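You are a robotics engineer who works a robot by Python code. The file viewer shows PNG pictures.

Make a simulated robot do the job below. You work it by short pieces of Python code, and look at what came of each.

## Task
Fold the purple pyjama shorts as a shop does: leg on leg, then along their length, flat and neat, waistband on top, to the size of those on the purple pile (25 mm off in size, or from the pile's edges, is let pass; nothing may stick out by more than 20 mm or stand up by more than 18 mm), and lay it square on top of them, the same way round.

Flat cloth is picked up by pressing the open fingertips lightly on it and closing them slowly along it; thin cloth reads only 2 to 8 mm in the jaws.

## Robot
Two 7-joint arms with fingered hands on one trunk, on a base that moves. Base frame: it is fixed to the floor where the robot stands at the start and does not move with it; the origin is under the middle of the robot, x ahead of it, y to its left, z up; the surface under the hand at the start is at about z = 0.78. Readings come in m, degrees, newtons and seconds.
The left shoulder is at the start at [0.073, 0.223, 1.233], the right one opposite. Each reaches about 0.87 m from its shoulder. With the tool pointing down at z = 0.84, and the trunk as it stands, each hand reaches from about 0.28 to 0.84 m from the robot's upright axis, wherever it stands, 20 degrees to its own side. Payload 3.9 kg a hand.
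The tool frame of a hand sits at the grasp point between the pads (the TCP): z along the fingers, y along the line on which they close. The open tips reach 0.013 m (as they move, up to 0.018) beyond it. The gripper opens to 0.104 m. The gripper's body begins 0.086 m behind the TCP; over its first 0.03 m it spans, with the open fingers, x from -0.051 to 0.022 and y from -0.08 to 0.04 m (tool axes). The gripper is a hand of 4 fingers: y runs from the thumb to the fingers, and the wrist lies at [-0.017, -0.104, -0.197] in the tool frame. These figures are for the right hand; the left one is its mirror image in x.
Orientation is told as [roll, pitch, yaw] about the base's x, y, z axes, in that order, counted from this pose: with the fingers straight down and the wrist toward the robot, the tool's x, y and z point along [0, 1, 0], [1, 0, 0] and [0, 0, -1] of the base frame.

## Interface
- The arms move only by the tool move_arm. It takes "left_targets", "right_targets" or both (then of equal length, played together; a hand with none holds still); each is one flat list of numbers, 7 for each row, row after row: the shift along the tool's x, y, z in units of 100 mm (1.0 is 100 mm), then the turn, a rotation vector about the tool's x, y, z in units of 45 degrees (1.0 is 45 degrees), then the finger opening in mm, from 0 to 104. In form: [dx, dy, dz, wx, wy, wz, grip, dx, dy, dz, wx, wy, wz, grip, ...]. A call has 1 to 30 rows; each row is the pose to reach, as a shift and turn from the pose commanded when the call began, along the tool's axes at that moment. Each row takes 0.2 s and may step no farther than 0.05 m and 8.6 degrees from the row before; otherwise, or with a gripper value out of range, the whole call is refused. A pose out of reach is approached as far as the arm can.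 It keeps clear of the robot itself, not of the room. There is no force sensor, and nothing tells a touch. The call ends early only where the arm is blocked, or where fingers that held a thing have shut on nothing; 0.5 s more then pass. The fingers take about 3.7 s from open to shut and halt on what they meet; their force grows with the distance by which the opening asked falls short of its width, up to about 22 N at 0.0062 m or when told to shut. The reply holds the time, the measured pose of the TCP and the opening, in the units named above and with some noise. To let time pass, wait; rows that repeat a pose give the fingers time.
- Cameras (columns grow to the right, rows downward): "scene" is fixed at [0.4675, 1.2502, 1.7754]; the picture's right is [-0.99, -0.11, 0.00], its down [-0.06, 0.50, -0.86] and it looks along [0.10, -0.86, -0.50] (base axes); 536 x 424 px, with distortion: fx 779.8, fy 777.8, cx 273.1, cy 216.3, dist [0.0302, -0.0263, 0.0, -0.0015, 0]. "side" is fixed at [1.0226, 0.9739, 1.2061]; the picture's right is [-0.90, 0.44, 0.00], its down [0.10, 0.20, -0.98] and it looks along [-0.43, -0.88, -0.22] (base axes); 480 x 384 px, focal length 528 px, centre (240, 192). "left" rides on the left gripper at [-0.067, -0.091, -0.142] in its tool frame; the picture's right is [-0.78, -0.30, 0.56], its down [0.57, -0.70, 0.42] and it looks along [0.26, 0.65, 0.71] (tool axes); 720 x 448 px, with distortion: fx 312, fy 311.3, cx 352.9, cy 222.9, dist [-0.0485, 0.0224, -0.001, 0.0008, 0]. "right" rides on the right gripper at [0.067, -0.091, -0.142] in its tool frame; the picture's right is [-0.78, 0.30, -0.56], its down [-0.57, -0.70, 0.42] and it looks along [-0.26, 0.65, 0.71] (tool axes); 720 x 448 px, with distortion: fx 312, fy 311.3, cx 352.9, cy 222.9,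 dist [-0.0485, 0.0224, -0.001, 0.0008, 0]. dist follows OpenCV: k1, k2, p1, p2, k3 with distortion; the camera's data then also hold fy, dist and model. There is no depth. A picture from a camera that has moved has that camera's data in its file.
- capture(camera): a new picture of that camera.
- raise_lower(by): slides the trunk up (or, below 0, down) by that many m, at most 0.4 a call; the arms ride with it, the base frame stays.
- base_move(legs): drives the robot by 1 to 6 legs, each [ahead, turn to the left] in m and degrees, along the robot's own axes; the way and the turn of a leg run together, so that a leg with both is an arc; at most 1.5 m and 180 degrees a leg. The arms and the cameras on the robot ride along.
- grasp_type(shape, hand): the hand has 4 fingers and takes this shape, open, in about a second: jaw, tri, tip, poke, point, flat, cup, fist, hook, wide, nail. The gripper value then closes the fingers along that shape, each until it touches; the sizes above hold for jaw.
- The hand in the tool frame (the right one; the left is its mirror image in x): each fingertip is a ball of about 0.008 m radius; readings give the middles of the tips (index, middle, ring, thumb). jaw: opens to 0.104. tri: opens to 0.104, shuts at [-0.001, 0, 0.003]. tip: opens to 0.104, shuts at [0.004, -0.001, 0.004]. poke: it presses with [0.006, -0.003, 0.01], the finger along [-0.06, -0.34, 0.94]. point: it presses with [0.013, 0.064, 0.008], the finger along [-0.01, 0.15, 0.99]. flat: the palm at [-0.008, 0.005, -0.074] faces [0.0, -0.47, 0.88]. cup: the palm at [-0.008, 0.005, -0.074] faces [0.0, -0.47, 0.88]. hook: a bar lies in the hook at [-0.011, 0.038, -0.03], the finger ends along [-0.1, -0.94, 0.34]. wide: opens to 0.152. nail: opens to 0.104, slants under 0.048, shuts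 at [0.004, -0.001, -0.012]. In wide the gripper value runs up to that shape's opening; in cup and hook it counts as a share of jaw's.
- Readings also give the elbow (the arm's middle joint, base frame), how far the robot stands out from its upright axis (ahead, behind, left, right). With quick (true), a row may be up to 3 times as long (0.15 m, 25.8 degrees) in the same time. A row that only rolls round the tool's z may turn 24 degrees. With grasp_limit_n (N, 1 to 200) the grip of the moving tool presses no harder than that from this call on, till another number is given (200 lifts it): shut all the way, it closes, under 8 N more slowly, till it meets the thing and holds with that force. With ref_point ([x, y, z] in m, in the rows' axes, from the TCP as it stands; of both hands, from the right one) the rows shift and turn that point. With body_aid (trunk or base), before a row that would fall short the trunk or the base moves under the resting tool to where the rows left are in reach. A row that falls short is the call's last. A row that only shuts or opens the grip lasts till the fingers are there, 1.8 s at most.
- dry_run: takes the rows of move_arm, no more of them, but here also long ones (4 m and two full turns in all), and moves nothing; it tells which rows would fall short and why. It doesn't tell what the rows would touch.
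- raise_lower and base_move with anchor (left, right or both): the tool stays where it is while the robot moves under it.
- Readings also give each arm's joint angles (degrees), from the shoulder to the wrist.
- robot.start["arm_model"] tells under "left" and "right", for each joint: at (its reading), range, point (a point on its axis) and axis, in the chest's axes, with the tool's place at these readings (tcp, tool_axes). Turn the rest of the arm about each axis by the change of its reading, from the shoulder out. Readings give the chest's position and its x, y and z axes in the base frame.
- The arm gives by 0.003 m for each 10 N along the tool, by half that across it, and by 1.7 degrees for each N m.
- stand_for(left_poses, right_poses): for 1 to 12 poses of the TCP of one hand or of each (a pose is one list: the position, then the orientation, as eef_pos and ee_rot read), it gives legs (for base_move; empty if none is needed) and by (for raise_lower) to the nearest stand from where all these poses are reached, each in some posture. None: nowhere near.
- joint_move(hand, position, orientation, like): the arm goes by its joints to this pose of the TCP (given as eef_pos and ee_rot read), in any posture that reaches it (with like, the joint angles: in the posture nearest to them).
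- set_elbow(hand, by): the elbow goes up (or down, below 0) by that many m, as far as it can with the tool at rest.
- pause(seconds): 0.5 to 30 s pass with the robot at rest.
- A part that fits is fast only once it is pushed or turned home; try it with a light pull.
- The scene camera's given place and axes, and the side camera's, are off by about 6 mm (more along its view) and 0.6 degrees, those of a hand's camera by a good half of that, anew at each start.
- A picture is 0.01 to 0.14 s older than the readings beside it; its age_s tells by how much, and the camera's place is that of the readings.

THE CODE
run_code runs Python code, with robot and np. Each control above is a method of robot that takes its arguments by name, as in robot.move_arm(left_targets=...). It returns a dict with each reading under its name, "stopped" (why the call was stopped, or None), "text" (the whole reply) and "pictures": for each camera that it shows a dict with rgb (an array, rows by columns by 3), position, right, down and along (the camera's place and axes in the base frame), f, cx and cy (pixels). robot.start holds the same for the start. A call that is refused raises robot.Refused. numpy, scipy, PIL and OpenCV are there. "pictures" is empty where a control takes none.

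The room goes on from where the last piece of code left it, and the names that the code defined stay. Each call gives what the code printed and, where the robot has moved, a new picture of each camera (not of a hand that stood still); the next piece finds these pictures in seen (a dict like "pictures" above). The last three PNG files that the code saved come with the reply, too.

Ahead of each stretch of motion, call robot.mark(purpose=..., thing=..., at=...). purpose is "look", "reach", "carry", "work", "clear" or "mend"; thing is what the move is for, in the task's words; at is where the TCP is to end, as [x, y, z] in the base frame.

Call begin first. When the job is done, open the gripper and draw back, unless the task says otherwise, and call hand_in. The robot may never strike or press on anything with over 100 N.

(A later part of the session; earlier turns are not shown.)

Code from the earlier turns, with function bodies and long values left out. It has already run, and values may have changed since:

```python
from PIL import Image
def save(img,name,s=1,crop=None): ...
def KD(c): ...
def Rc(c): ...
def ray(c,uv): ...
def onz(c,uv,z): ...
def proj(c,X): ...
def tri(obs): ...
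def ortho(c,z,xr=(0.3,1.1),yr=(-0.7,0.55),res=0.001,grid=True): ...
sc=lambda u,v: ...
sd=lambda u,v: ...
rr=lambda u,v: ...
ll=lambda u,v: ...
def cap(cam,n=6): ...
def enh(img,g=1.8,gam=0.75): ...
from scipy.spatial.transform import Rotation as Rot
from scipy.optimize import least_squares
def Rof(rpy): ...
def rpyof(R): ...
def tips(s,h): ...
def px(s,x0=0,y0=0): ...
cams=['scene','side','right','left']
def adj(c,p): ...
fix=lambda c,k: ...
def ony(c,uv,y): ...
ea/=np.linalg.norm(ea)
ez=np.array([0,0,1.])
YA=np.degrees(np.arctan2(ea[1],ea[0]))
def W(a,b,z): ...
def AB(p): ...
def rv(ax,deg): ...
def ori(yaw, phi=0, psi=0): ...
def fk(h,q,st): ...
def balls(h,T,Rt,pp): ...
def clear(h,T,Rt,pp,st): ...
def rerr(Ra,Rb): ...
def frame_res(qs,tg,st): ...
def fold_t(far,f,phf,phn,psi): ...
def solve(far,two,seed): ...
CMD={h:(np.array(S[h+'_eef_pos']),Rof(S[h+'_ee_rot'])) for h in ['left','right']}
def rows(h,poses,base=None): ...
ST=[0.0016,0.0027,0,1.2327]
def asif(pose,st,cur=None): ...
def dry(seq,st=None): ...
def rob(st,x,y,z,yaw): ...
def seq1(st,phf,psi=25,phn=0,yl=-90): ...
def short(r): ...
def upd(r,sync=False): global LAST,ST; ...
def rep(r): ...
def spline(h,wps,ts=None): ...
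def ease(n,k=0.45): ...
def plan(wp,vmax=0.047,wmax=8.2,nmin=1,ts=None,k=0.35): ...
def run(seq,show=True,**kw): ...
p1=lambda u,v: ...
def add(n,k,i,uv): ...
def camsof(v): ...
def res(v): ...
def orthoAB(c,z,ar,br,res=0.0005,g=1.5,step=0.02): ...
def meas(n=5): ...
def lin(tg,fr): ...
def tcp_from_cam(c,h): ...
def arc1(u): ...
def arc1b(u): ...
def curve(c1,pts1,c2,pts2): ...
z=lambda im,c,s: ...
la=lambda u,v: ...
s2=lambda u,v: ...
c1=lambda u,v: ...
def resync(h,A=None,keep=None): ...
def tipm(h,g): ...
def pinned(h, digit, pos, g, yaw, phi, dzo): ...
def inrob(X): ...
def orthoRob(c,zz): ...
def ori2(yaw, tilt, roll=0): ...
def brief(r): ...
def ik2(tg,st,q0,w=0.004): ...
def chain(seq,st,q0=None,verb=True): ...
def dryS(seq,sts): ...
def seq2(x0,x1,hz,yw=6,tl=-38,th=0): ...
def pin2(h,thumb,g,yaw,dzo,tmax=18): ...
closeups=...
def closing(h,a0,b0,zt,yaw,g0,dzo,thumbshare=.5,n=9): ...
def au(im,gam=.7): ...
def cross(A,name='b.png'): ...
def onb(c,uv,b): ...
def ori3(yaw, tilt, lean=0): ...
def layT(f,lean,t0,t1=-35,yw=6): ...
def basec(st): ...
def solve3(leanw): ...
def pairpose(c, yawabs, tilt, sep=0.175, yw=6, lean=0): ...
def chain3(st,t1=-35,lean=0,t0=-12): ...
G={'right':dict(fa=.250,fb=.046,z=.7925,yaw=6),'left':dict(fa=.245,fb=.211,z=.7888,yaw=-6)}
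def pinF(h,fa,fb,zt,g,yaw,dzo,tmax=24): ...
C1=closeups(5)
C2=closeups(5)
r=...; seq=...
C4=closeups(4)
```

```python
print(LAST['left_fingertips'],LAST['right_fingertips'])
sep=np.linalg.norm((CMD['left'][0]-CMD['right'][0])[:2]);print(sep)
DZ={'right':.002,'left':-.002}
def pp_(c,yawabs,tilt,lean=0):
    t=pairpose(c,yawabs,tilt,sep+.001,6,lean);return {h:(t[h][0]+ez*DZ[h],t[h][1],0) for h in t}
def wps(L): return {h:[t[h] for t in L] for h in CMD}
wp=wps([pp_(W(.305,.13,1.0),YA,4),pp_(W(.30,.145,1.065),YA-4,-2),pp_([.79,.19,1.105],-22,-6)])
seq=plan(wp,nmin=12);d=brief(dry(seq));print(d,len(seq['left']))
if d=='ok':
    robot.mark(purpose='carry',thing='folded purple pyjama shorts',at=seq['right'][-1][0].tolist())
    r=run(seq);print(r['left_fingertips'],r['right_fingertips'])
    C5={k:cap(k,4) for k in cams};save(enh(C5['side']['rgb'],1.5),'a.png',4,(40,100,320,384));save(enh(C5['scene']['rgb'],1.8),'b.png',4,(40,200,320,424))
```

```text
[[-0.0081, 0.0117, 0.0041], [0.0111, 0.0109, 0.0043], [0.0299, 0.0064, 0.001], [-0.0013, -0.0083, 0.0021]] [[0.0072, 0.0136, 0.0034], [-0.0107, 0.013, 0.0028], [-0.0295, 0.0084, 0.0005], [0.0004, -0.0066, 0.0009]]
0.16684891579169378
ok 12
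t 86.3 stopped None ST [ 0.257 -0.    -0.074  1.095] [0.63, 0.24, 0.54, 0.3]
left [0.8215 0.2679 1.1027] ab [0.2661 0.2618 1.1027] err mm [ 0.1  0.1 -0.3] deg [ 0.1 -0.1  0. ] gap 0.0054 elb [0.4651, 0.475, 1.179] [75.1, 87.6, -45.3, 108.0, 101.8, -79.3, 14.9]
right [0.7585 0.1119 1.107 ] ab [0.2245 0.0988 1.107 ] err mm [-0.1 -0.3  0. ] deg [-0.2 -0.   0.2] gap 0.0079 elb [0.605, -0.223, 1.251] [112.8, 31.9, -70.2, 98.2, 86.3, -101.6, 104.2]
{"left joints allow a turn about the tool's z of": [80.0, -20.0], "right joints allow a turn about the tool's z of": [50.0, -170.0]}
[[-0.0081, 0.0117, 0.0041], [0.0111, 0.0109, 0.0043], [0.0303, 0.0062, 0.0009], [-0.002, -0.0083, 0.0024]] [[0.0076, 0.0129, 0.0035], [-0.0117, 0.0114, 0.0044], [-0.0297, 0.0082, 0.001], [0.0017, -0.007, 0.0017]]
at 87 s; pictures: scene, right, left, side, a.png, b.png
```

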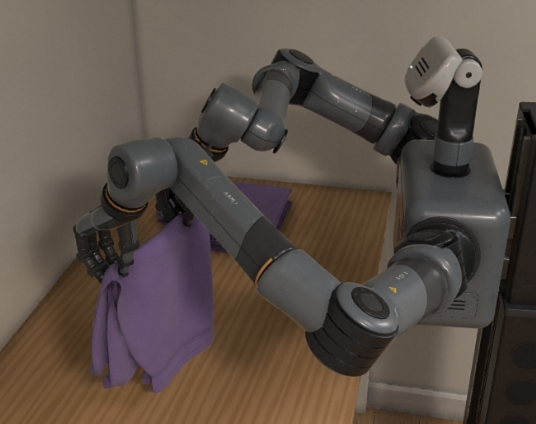

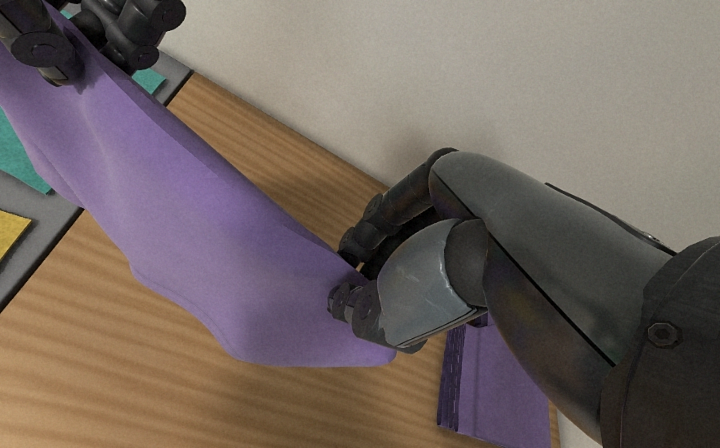

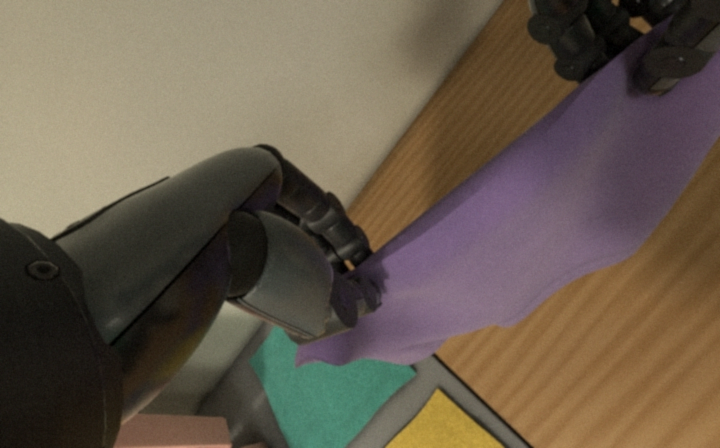

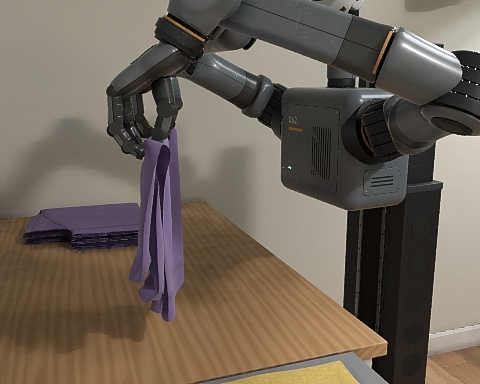

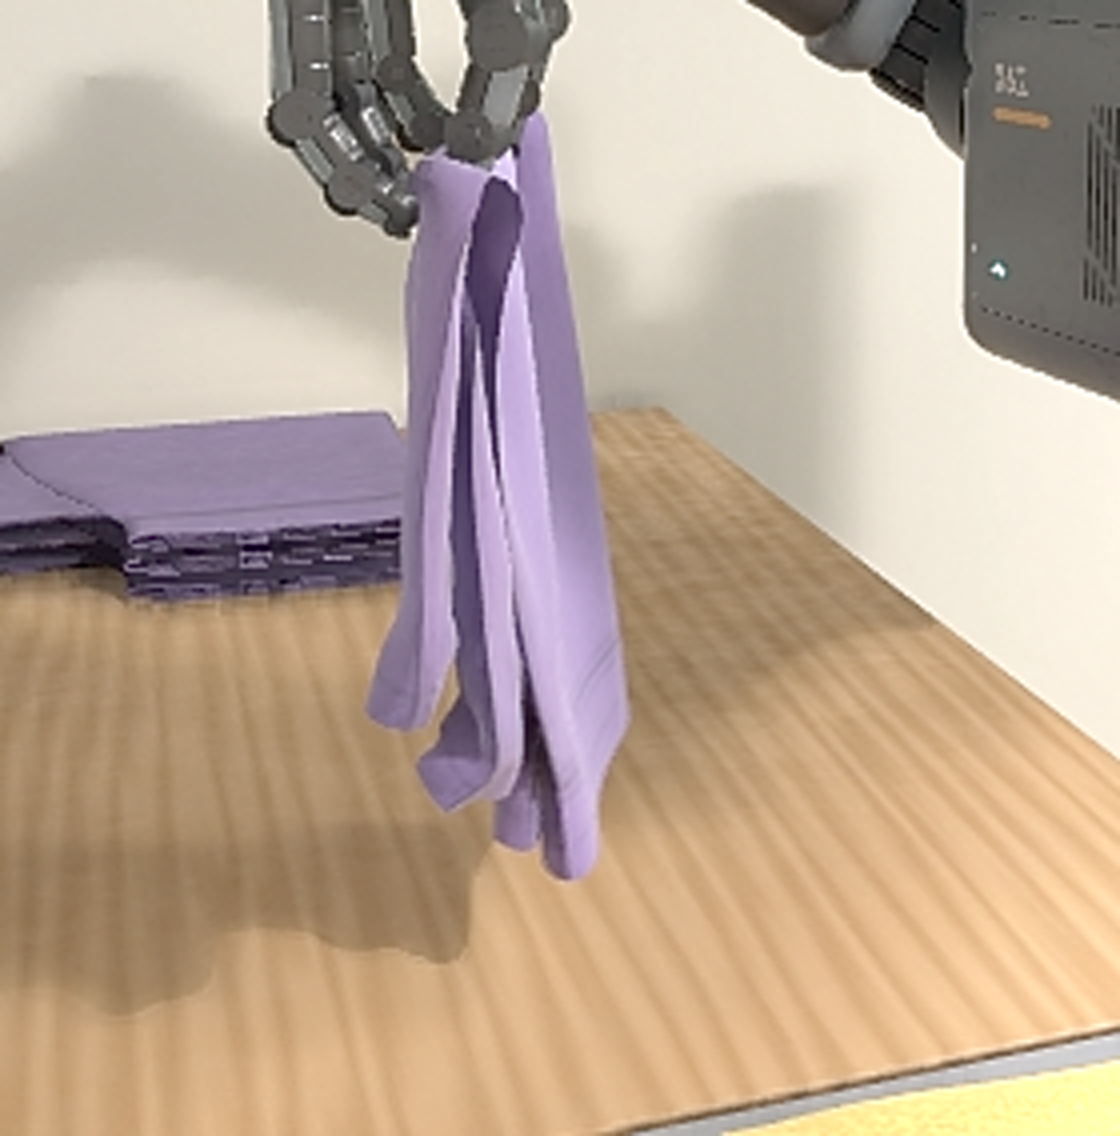

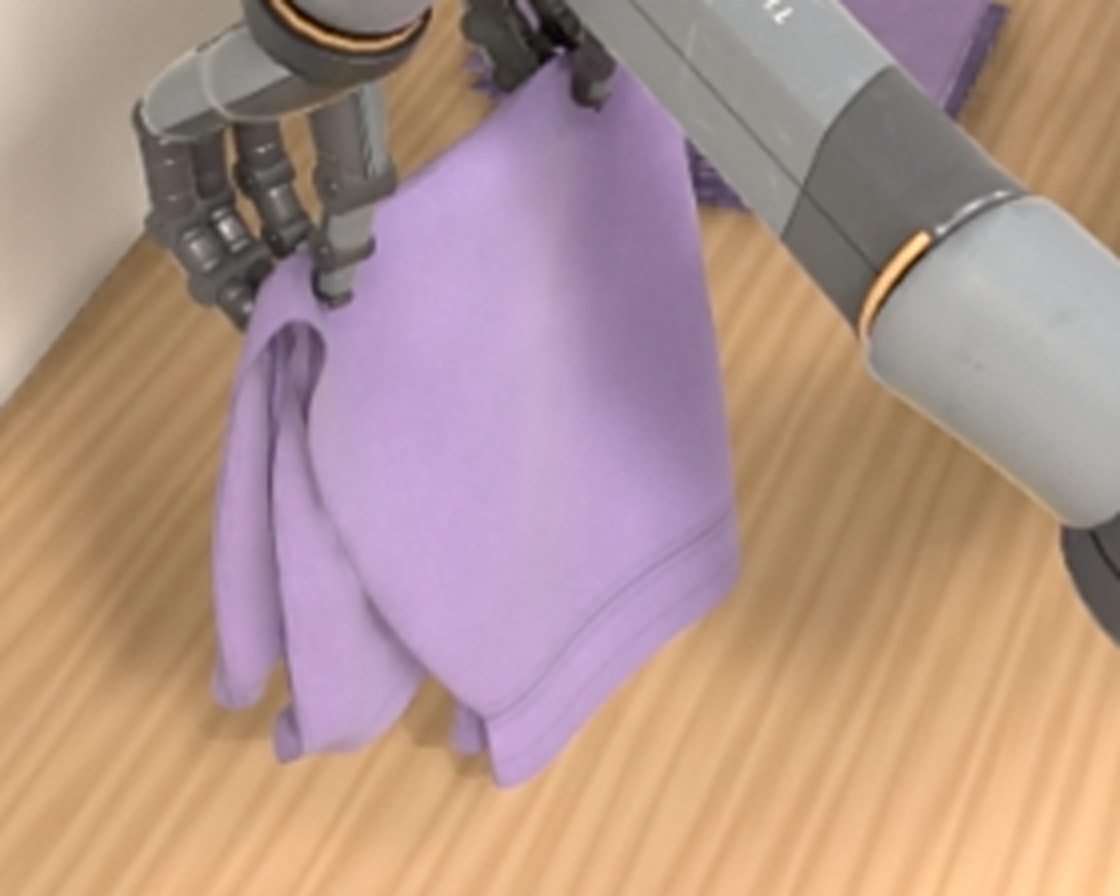

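```python
F5={k:fix(C5[k],k) for k in cams};sa=px(4,40,100);ca=px(4,40,200)
cen=(CMD['left'][0]+CMD['right'][0])/2;M=rv(ez,-22)
for n,ob in dict(w_out=[('side',sa(570,880)),('scene',ca(508,787))],w_in=[('side',sa(520,850)),('scene',ca(468,755))],w_cen=[('side',sa(628,722)),('scene',ca(738,588))],fold_out=[('side',sa(500,176)),('scene',ca(298,318))],hem_out=[('side',sa(400,730)),('scene',ca(238,710))],hem_in=[('side',sa(445,812)),('scene',ca(285,762))]).items():
    X,e=tri([(F5[k],uv) for k,uv in ob]);print(n,X,M.T@(X-cen),e)
for n,uv in dict(cen_top=(396,355)).items():
    o_,d_=ray(F5['right'],uv);nn=M[:,0];t=((cen-o_)@nn-0.01)/(d_@nn);print(n,M.T@(o_+t*d_-cen))
Image.fromarray(orthoAB(F5['right'],.821,(.12,.42),(-.5,-.25),.0005)).save('a.png')
st=[.325,-.12,-55,1.095]
def rel(p): return asif((p,np.eye(3),0),ST,st)[0]
print('after base',[AB(rel(CMD[h][0])) for h in CMD],[rel(np.array(LAST[h+'_elbow'])) for h in CMD])
```

```text
w_out [0.773  0.2475 0.8315] [-0.0373  0.047  -0.2735] [0.0015, 0.0015]
w_in [0.7911 0.2436 0.8455] [-0.019   0.0501 -0.2595] [0.0024, 0.0024]
w_cen [0.6951 0.107  0.8328] [-0.0569 -0.1125 -0.2722] [0.0001, 0.0001]
fold_out [0.8152 0.3167 1.1203] [-0.0241  0.1269  0.0153] [0.0003, 0.0003]
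hem_out [0.8571 0.327  0.9381] [ 0.0109  0.1521 -0.1669] [0.0027, 0.0027]
hem_in [0.8424 0.3208 0.9048] [-0.0004  0.141  -0.2002] [0.0011, 0.0011]
cen_top [-0.01   -0.1376 -0.0102]
after base [array([ 0.4058, -0.4217,  1.1029]), array([ 0.2488, -0.4811,  1.1069])] [array([ 0.8335, -0.0174,  1.1789]), array([ 0.3426, -0.533 ,  1.2509])]
at 87 s; pictures: a.png
```

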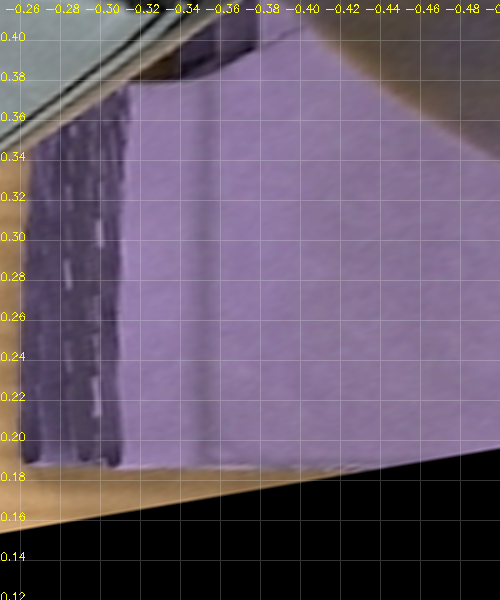

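```python
AC=.329
def atp(b,zz,tilt,lean=0,ac=None,dy=-.5): return pp_(W(ac or AC,b,zz),YA-90+dy,tilt,lean)
print(atp(-.3,1.1,0,8)['right'][1][:,2])
def layL(l0): return [atp(-.305,1.10,-18,l0),atp(-.32,1.035,-22,l0),atp(-.355,.99,-25,l0*.7),atp(-.42,.95,-28,l0*.3),atp(-.50,.90,-30),atp(-.555,.865,-30),atp(-.577,.848,-30),atp(-.60,.855,-18)]
for st in ([.325,-.12,-55,1.095],[.325,-.11,-52,1.095],[.335,-.13,-50,1.095],[.32,-.11,-57,1.095]):
    for l0 in (0,6):
        L=layL(l0);print(st,l0,basec(st).min().round(3),brief(dryS(wps(L),[st]*len(L))))
```

```text
[ 0.1378 -0.0198 -0.9903]
[0.325, -0.12, -55, 1.095] 0 -0.002 ok
[0.325, -0.12, -55, 1.095] 6 -0.002 ok
[0.325, -0.11, -52, 1.095] 0 0.006 ok
[0.325, -0.11, -52, 1.095] 6 0.006 ok
[0.335, -0.13, -50, 1.095] 0 -0.001 ok
[0.335, -0.13, -50, 1.095] 6 -0.001 ok
[0.32, -0.11, -57, 1.095] 0 -0.001 ok
[0.32, -0.11, -57, 1.095] 6 -0.001 ok
at 89 s; pictures: scene, side
```

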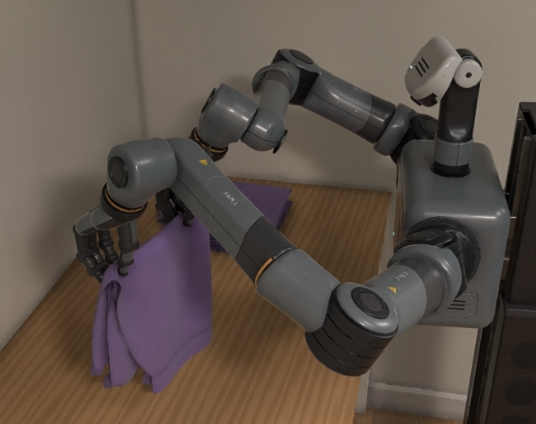

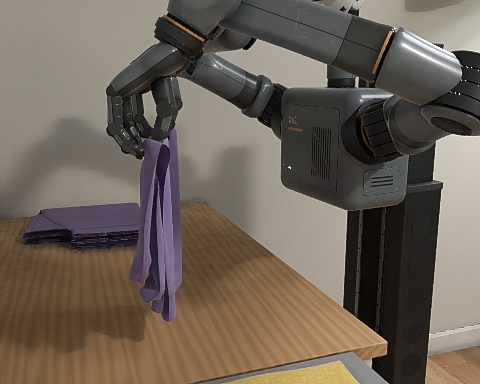

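```python
st=[.326,-.1125,-53,ST[3]]
t=atp(-.305,1.108,-16,3);t={h:asif(t[h],st) for h in t}
seq=plan(wps([t]),nmin=8,k=.6);d=brief(dry(seq));print(d,len(seq['left']))
if d=='ok':
    robot.mark(purpose='carry',thing='folded purple pyjama shorts',at=atp(-.305,1.108,-16,3)['right'][0].tolist())
    r=run(seq)
    if not r['stopped']:
        r=robot.base_move(legs=[[0,-64],[0.132,11]]);upd(r,True);rep(r)
    C6={k:cap(k,4) for k in cams};save(enh(C6['side']['rgb'],1.5),'a.png',5,(0,90,240,280));save(enh(C6['scene']['rgb'],1.8),'b.png',4,(100,40,380,300))
```

```text
ok 8
t 92.3 stopped None ST [ 0.257  0.    -0.069  1.095] [0.58, 0.24, 0.56, 0.29]
left [0.7594 0.3298 1.1056] ab [0.1963 0.3148 1.1056] err mm [ 0.9  0.5 -0.4] deg [-0.1 -0.   0.2] gap 0.0058 elb [0.435, 0.4839, 1.1879] [73.2, 94.0, -41.7, 105.3, 116.0, -92.0, -15.0]
right [0.6401 0.211  1.1096] ab [0.094  0.1812 1.1096] err mm [ 0.8 -0.1 -0.4] deg [0.1 0.2 0.1] gap 0.0065 elb [0.56, -0.1362, 1.303] [129.5, 18.4, -72.2, 89.6, 110.9, -101.2, 139.6]
{"left joints allow a turn about the tool's z of": [50.0, -10.0], "right joints allow a turn about the tool's z of": [20.0, -230.0]}
t 97.0 stopped None ST [  0.327  -0.113 -52.52    1.095] [0.58, 0.24, 0.55, 0.29]
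left [ 0.8945 -0.3115  1.1065] ab [ 0.4158 -0.3027  1.1065] err mm [0. 0. 0.] deg [0. 0. 0.] gap 0.0058 elb [0.8208, 0.038, 1.1869] [73.3, 93.5, -41.6, 105.0, 115.8, -92.6, -15.2]
right [ 0.7275 -0.2885  1.1101] ab [ 0.2473 -0.3022  1.1101] err mm [0. 0. 0.] deg [0. 0. 0.] gap 0.0047 elb [0.405, -0.4371, 1.3028] [129.4, 18.4, -72.2, 89.6, 110.9, -101.2, 139.7]
at 97 s; pictures: scene, right, left, side, a.png, b.png
```

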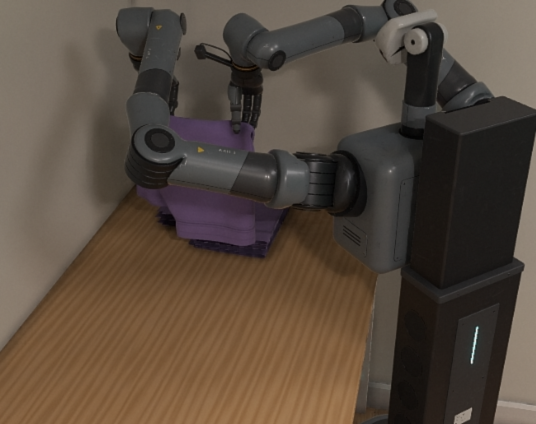

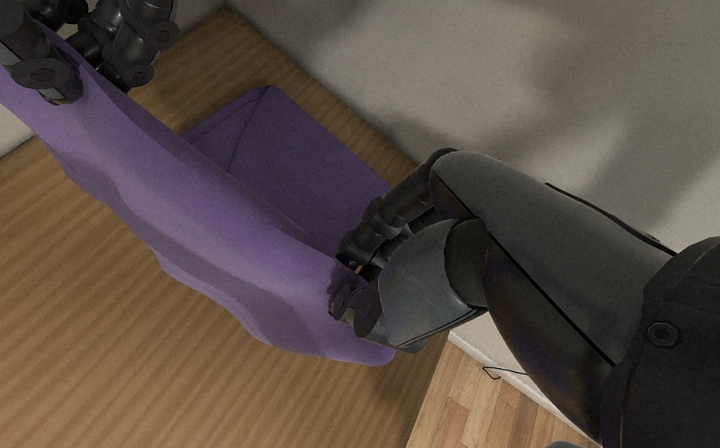

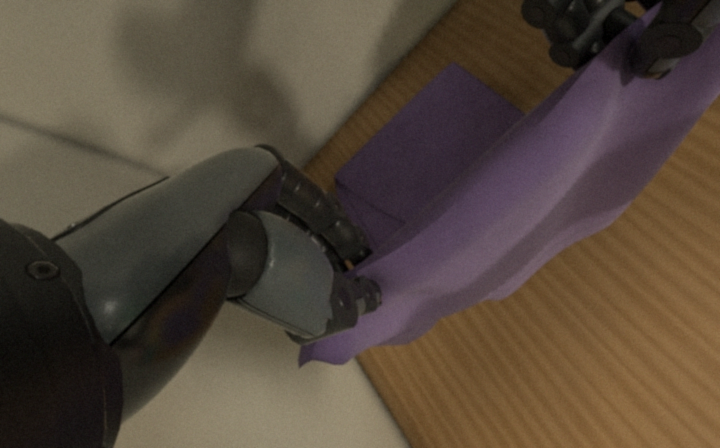

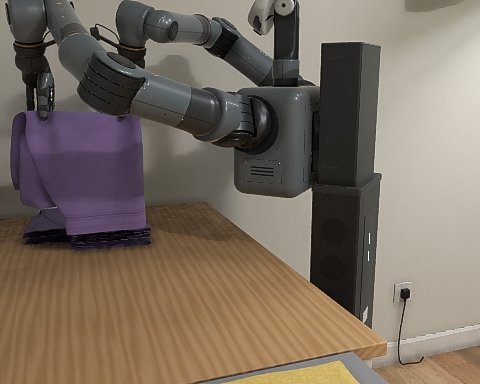

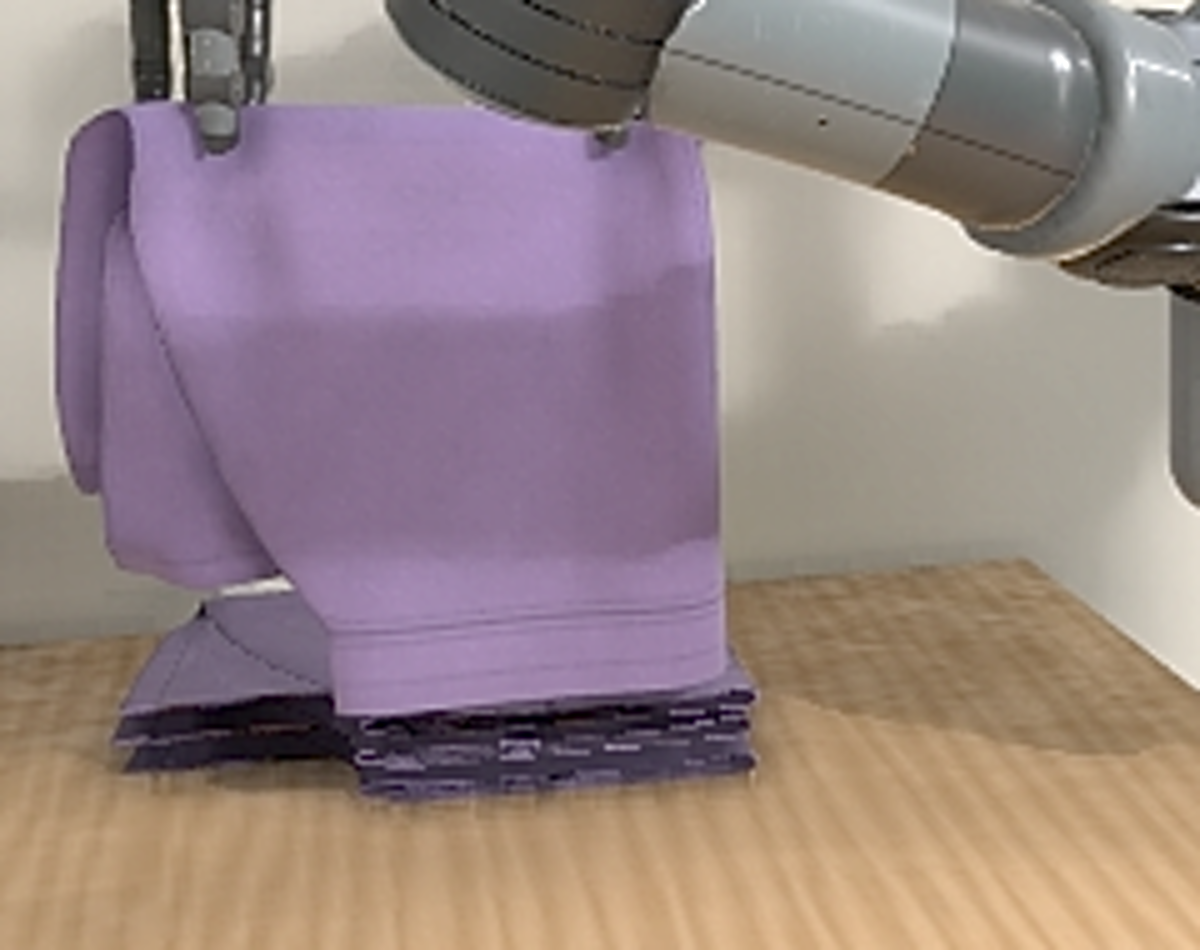

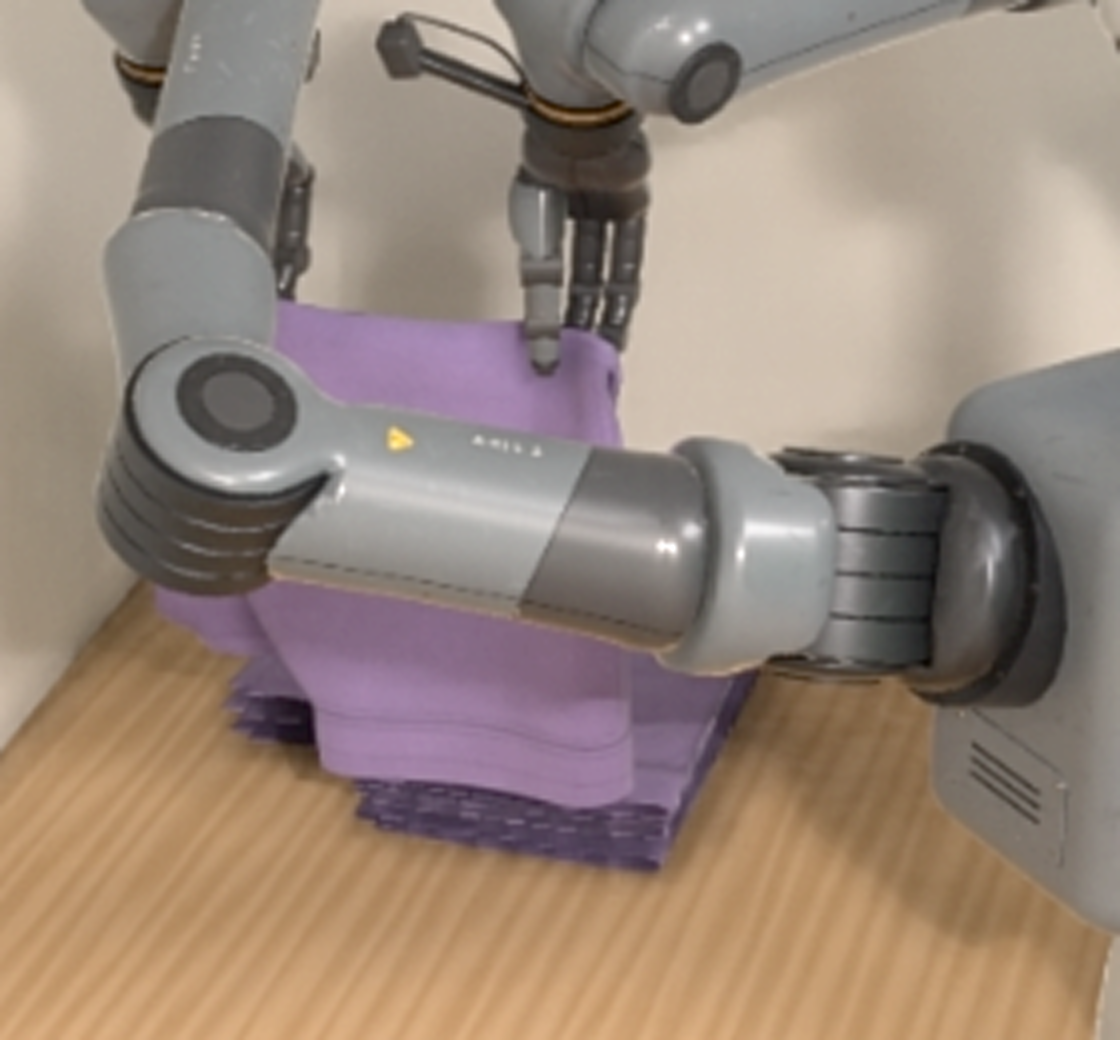

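```python
for h in CMD: resync(h,C6)
F6={k:fix(C6[k],k) for k in cams};sa=px(5,0,90);ca=px(4,100,40)
for n,ob in dict(w_out=[('side',sa(338,715)),('scene',ca(325,770))],w_cen=[('side',sa(725,675)),('scene',ca(632,795))],top_cen=[('side',sa(700,138)),('scene',ca(618,348))]).items():
    X,e=tri([(F6[k],uv) for k,uv in ob]);print(n,AB(X),e)
print('far fold corner',[AB(onz(F6[k],uv,.824)) for k,uv in(('right',(272,85)),('left',(335,177)))],'near',AB(onz(F6['left'],(453,64),.825)))
print('wall',[AB(onz(F6[k],uv,.78)) for k,uv in(('right',(228,5)),('right',(330,90)),('right',(415,162)),('left',(310,162)),('left',(400,68)),('left',(455,5)))])
print('skirting',[AB(onz(F6['right'],uv,0.)) for uv in((450,341),(540,412))])
Image.fromarray(np.hstack([orthoAB(F6[k],.824,(.12,.54),(-.74,-.4),.0006,g=2.2) for k in('left','right')])).save('a.png')
```

```text
w_out [ 0.3875 -0.2909  0.8354] [0.0012, 0.0012]
w_cen [ 0.2028 -0.3041  0.8358] [0.0006, 0.0006]
top_cen [ 0.2061 -0.3125  1.1081] [0.0059, 0.0059]
far fold corner [array([ 0.4662, -0.5834,  0.824 ]), array([ 0.4528, -0.5703,  0.824 ])] near [ 0.1914 -0.5638  0.825 ]
wall [array([ 0.6467, -0.6912,  0.78  ]), array([ 0.402 , -0.6983,  0.78  ]), array([ 0.1744, -0.7039,  0.78  ]), array([ 0.4851, -0.6738,  0.78  ]), array([ 0.2348, -0.6752,  0.78  ]), array([ 0.0922, -0.6856,  0.78  ])]
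skirting [array([-0.6476, -0.7221,  0.    ]), array([-1.3131, -0.7159,  0.    ])]
at 97 s; pictures: a.png
```

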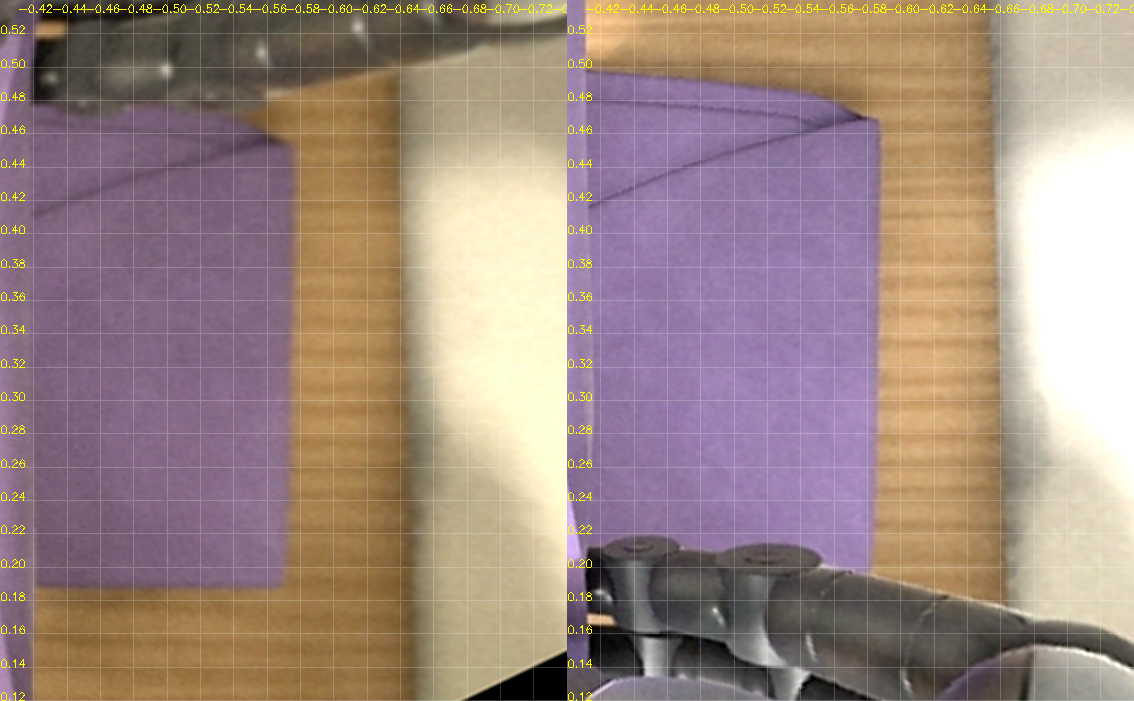

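```python
print('thumbs told->px',[(h,proj(F6['side'],tips(LAST,h)[3])[0]*1,proj(F6['scene'],tips(LAST,h)[3])[0]) for h in CMD],sa(217,135),sa(608,130),ca(543,357))
AC=.330
L=[atp(-.292,1.07,-20,3),atp(-.293,1.025,-22,3),atp(-.325,.982,-25,2),atp(-.41,.945,-28,1),atp(-.485,.908,-30),atp(-.53,.882,-30)]
seq=plan(wps(L),nmin=24,k=.5);d=brief(dry(seq));print(d,len(seq['left']))
if d=='ok':
    robot.mark(purpose='carry',thing='folded purple pyjama shorts onto the purple pile',at=L[-1]['right'][0].tolist())
    r=run(seq)
    C7={k:cap(k,5) for k in cams};save(enh(C7['side']['rgb'],1.6),'a.png',7,(0,150,190,270));save(enh(C7['scene']['rgb'],2),'b.png',6,(130,120,330,280))
```

```text
thumbs told->px [('left', array([ 46.0227, 119.1394]), array([161.6081, 123.554 ])), ('right', array([122.104 , 115.3292]), array([235.558, 129.519]))] (43.0, 116.6) (121.2, 115.6) (235.375, 128.875)
ok 24
t 105.0 stopped None ST [  0.327  -0.114 -52.488   1.096] [0.75, 0.24, 0.39, 0.35]
left [ 0.8614 -0.538   0.8809] ab [ 0.4133 -0.5316  0.8809] err mm [-0.8 -0.8  0.9] deg [-0.1  0.1 -0.4] gap 0.0058 elb [0.799, -0.209, 1.0919] [77.3, 39.9, -63.4, 63.8, 88.0, -86.8, -13.1]
right [ 0.6959 -0.5134  0.8844] ab [ 0.246  -0.5293  0.8844] err mm [-0.1 -0.   0.4] deg [-0.1 -0.1  0.1] gap 0.0047 elb [0.327, -0.575, 1.1831] [98.8, 39.4, -90.8, 99.8, 94.1, -75.1, 119.9]
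{"left joints allow a turn about the tool's z of": [20.0, -20.0], "right joints allow a turn about the tool's z of": [50.0, -190.0]}
at 105 s; pictures: scene, right, left, side, a.png, b.png
```

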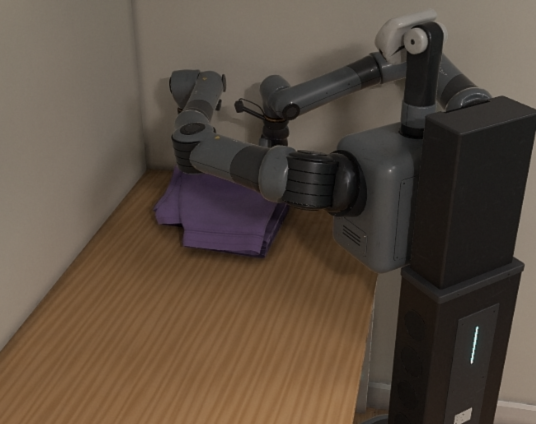

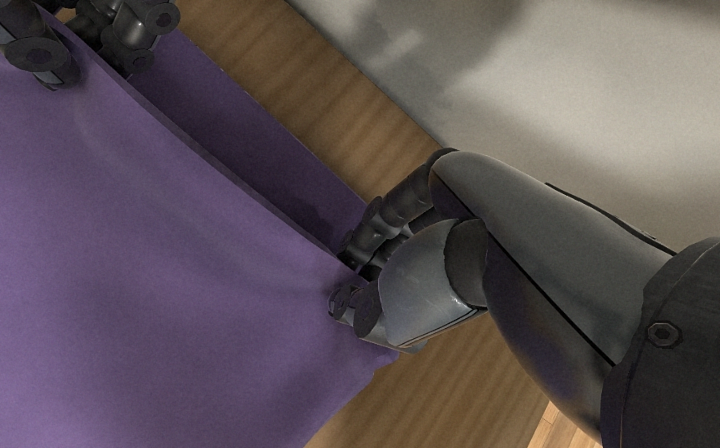

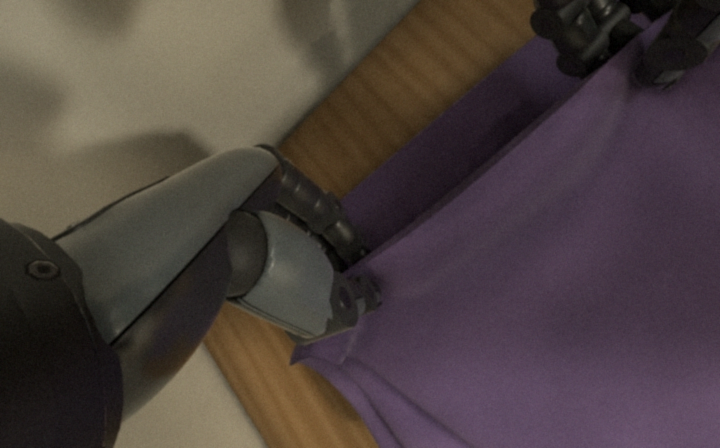

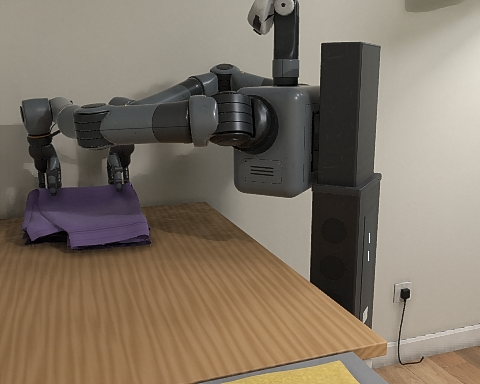

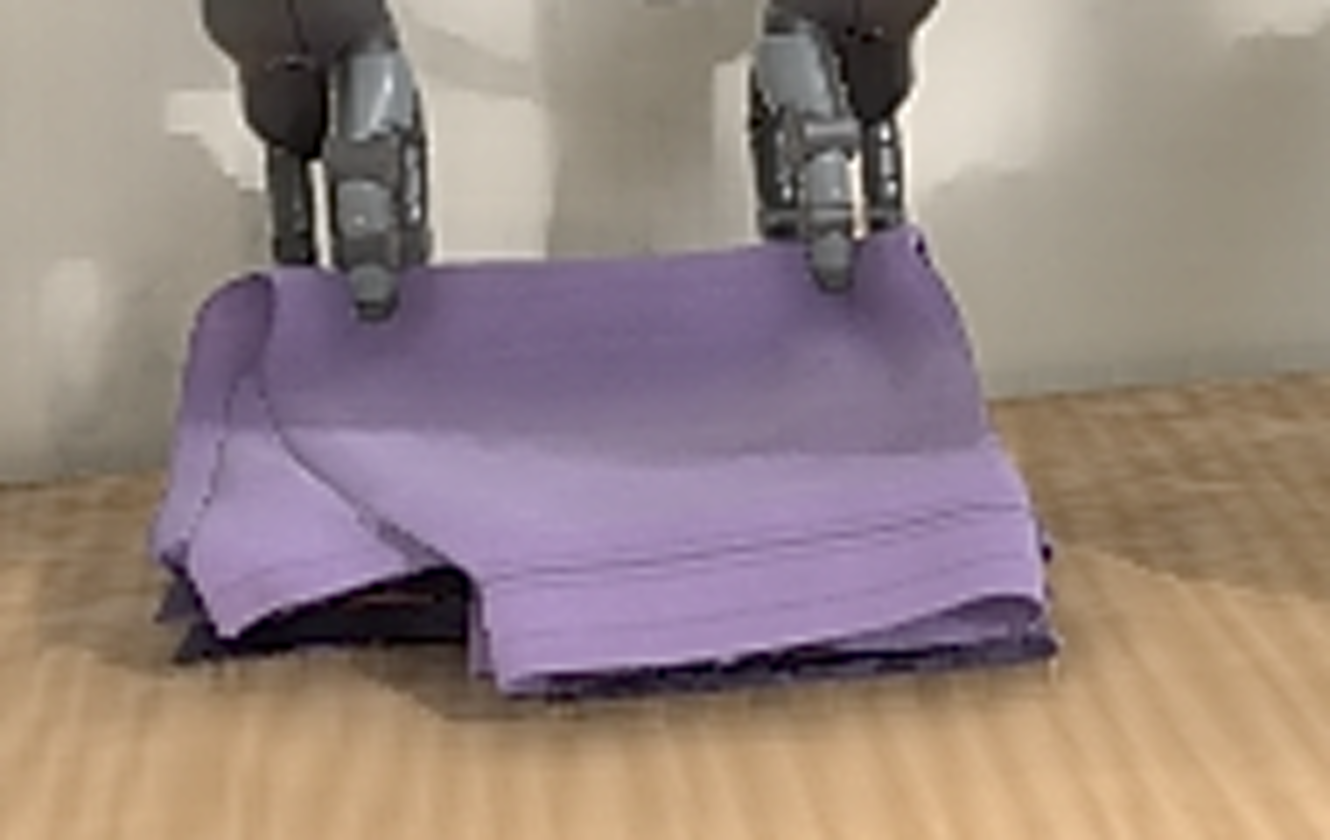

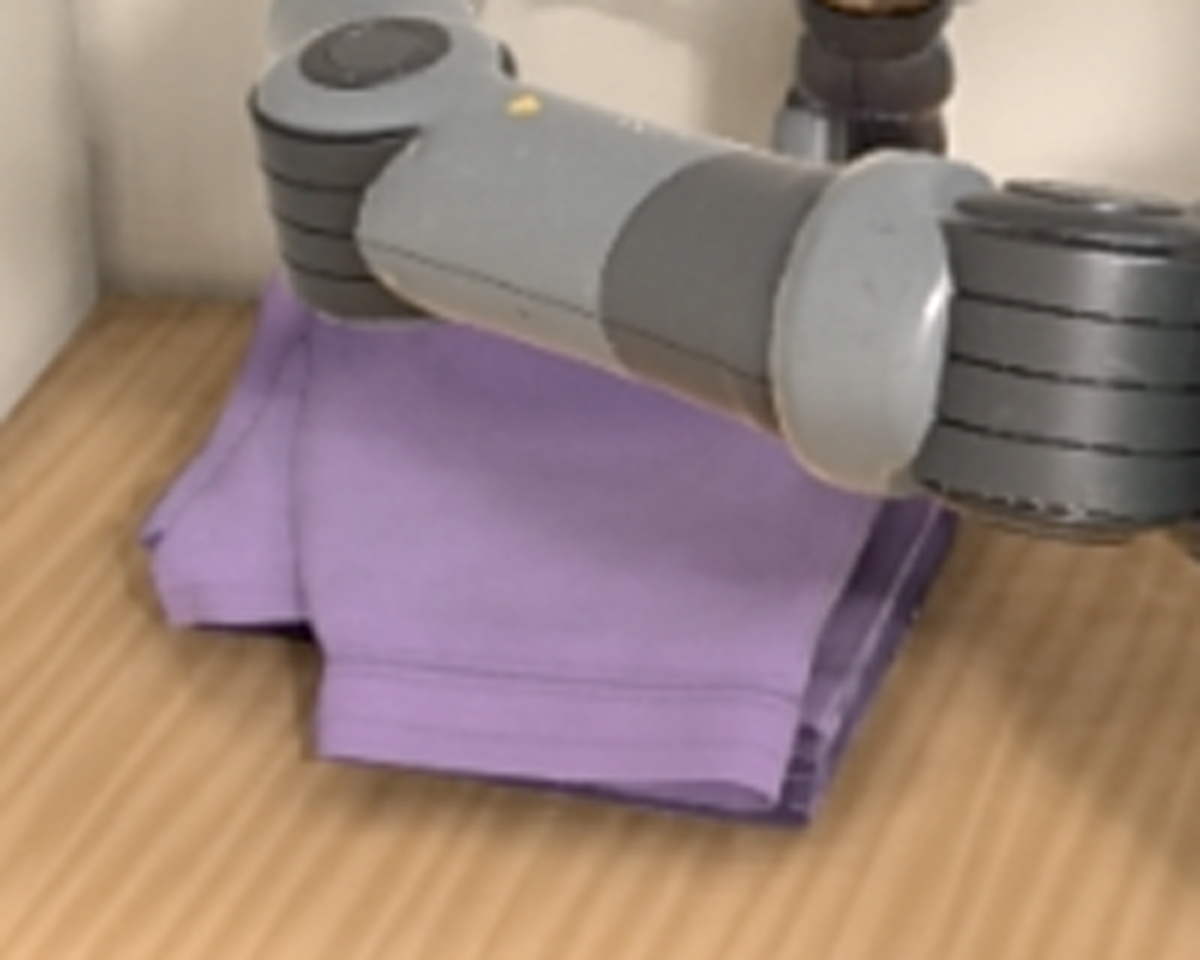

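```python
F7={k:fix(C7[k],k) for k in cams};sa=px(7,0,150);ca=px(6,130,120)
for n,ob in dict(w_out=[('side',sa(503,692)),('scene',ca(318,757))],w_cen=[('side',sa(1047,612)),('scene',ca(783,800))],seam_out=[('side',sa(483,585)),('scene',ca(327,660))],seam_cen=[('side',sa(1030,508)),('scene',ca(803,697))],hem_in=[('side',sa(225,638)),('scene',ca(175,625))],hem_out=[('side',sa(152,553)),('scene',ca(140,538))],pile0=[('side',sa(1058,650)),('scene',ca(808,826))]).items():
    X,e=tri([(F7[k],uv) for k,uv in ob]);print(n,AB(X),e)
Image.fromarray(np.hstack([orthoAB(F7[k],.824,(.12,.54),(-.74,-.4),.0006,g=2.2) for k in('left','right')])).save('a.png')
print('thumbs',[(h,proj(F7['side'],tips(LAST,h)[3])[0]) for h in CMD],sa(374,298),sa(830,268))
qn=np.array([LAST['left_joint angles'],LAST['right_joint angles']])
def elbows(tg,h='right'):
    q=qn[1 if h=='right' else 0].copy();out=[]
    for dq in (-20,-10,0,10,20):
        def res(v):
            T,Rt,pp=fk(h,v,ST);return np.r_[(T-tg[h][0])*300,rerr(Rt,tg[h][1])*60,(v-q-np.array([dq,0,0,0,0,0,0]))*.01]
        v=least_squares(res,q).x;e=fk(h,v,ST)[2][3];out.append((e.round(3).tolist(),round(AB(e)[1],3)))
    return out
print(AB(LAST['right_elbow']));print(elbows(atp(-.577,.85,-30)));print(elbows(atp(-.60,.86,-18)))
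```

```text
w_out [ 0.3823 -0.2863  0.7985] [0.0014, 0.0014]
w_cen [ 0.1941 -0.2913  0.8056] [0.0, 0.0]
seam_out [ 0.3859 -0.3107  0.8294] [0.0006, 0.0006]
seam_cen [ 0.194  -0.3208  0.8358] [0.0008, 0.0008]
hem_in [ 0.4744 -0.3664  0.8018] [0.0003, 0.0003]
hem_out [ 0.4971 -0.389   0.8284] [0.0005, 0.0005]
pile0 [ 0.1883 -0.3061  0.7858] [0.0004, 0.0004]
thumbs [('left', array([ 56.0778, 193.5599])), ('right', array([118.1726, 188.0828]))] (53.0, 192.14285714285714) (118.14285714285714, 187.85714285714286)
[-0.1114 -0.6396  1.1831]
[([0.316, -0.587, 1.142], np.float64(-0.653)), ([0.318, -0.585, 1.153], np.float64(-0.651)), ([0.321, -0.582, 1.164], np.float64(-0.648)), ([0.323, -0.579, 1.175], np.float64(-0.644)), ([0.327, -0.575, 1.186], np.float64(-0.64))]
[([0.323, -0.583, 1.158], np.float64(-0.648)), ([0.325, -0.579, 1.17], np.float64(-0.644)), ([0.328, -0.575, 1.182], np.float64(-0.64)), ([0.331, -0.571, 1.193], np.float64(-0.635)), ([0.335, -0.566, 1.204], np.float64(-0.629))]
at 105 s; pictures: a.png
```

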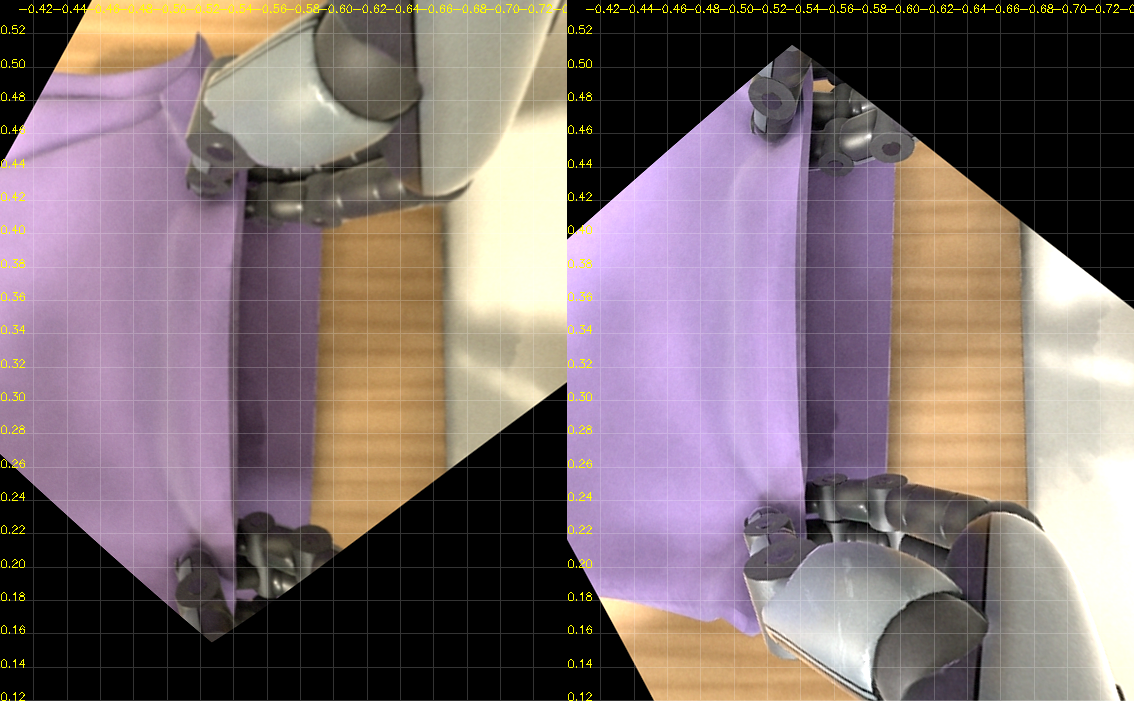

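```python
robot.mark(purpose='carry',thing='folded purple pyjama shorts onto the purple pile',at=W(.238,-.574,.851).tolist())
r=robot.set_elbow(hand='right',by=0.06);upd(r);rep(r);print(AB(r['right_elbow']))
resync('right')
L=[atp(-.558,.866,-30,ac=.323,dy=-2),atp(-.578,.848,-31,ac=.321,dy=-2.6)]
seq=plan(wps(L),nmin=7,k=.5);d=brief(dry(seq));print(d,len(seq['left']))
if d=='ok' and AB(r['right_elbow'])[1]>-.62:
    r=run(seq);print(AB(r['right_elbow']))
    C8={k:cap(k,5) for k in cams};save(enh(C8['side']['rgb'],1.6),'a.png',7,(0,150,190,270));save(enh(C8['scene']['rgb'],2),'b.png',6,(130,120,330,280))
    Image.fromarray(np.hstack([orthoAB(fix(C8[k],k),.835,(.12,.54),(-.74,-.4),.0006,g=2.2) for k in('left','right')])).save('c.png')
```

```text
t 106.5 stopped None ST [  0.328  -0.114 -52.488   1.095] [0.75, 0.24, 0.39, 0.32]
left [ 0.8615 -0.5378  0.8811] ab [ 0.4133 -0.5314  0.8811] err mm [-0.7 -0.6  1.1] deg [-0.2  0.1 -0.3] gap 0.0058 elb [0.7991, -0.2089, 1.0911] [77.4, 40.0, -63.3, 63.9, 88.0, -86.9, -13.1]
right [ 0.6961 -0.5137  0.8843] ab [ 0.2462 -0.5296  0.8843] err mm [ 0.1 -0.3  0.3] deg [-0.1 -0.1  0.1] gap 0.0047 elb [0.342, -0.5459, 1.24] [112.7, 36.9, -105.7, 99.1, 106.3, -63.4, 117.5]
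[-0.1004 -0.6088  1.24  ]
ok 7
t 108.5 stopped None ST [  0.327  -0.113 -52.476   1.095] [0.78, 0.24, 0.3, 0.34]
left [ 0.845  -0.5857  0.8479] ab [ 0.4034 -0.581   0.8479] err mm [-1.3  0.9  1.9] deg [-0.3  0.2  0.1] gap 0.0058 elb [0.7371, -0.277, 1.084] [81.8, 22.4, -65.4, 38.0, 86.3, -84.5, -22.8]
right [ 0.6805 -0.5561  0.852 ] ab [ 0.2364 -0.5737  0.852 ] err mm [-0.7  0.6  2. ] deg [ 0.3 -0.2  0.1] gap 0.0047 elb [0.329, -0.5629, 1.218] [107.7, 39.5, -107.8, 96.8, 104.3, -60.8, 114.3]
{"left joints allow a turn about the tool's z of": [0.0, -20.0], "right joints allow a turn about the tool's z of": [40.0, -170.0]}
[-0.111  -0.6273  1.218 ]
at 109 s; pictures: scene, right, left, side, a.png, b.png, c.png
```

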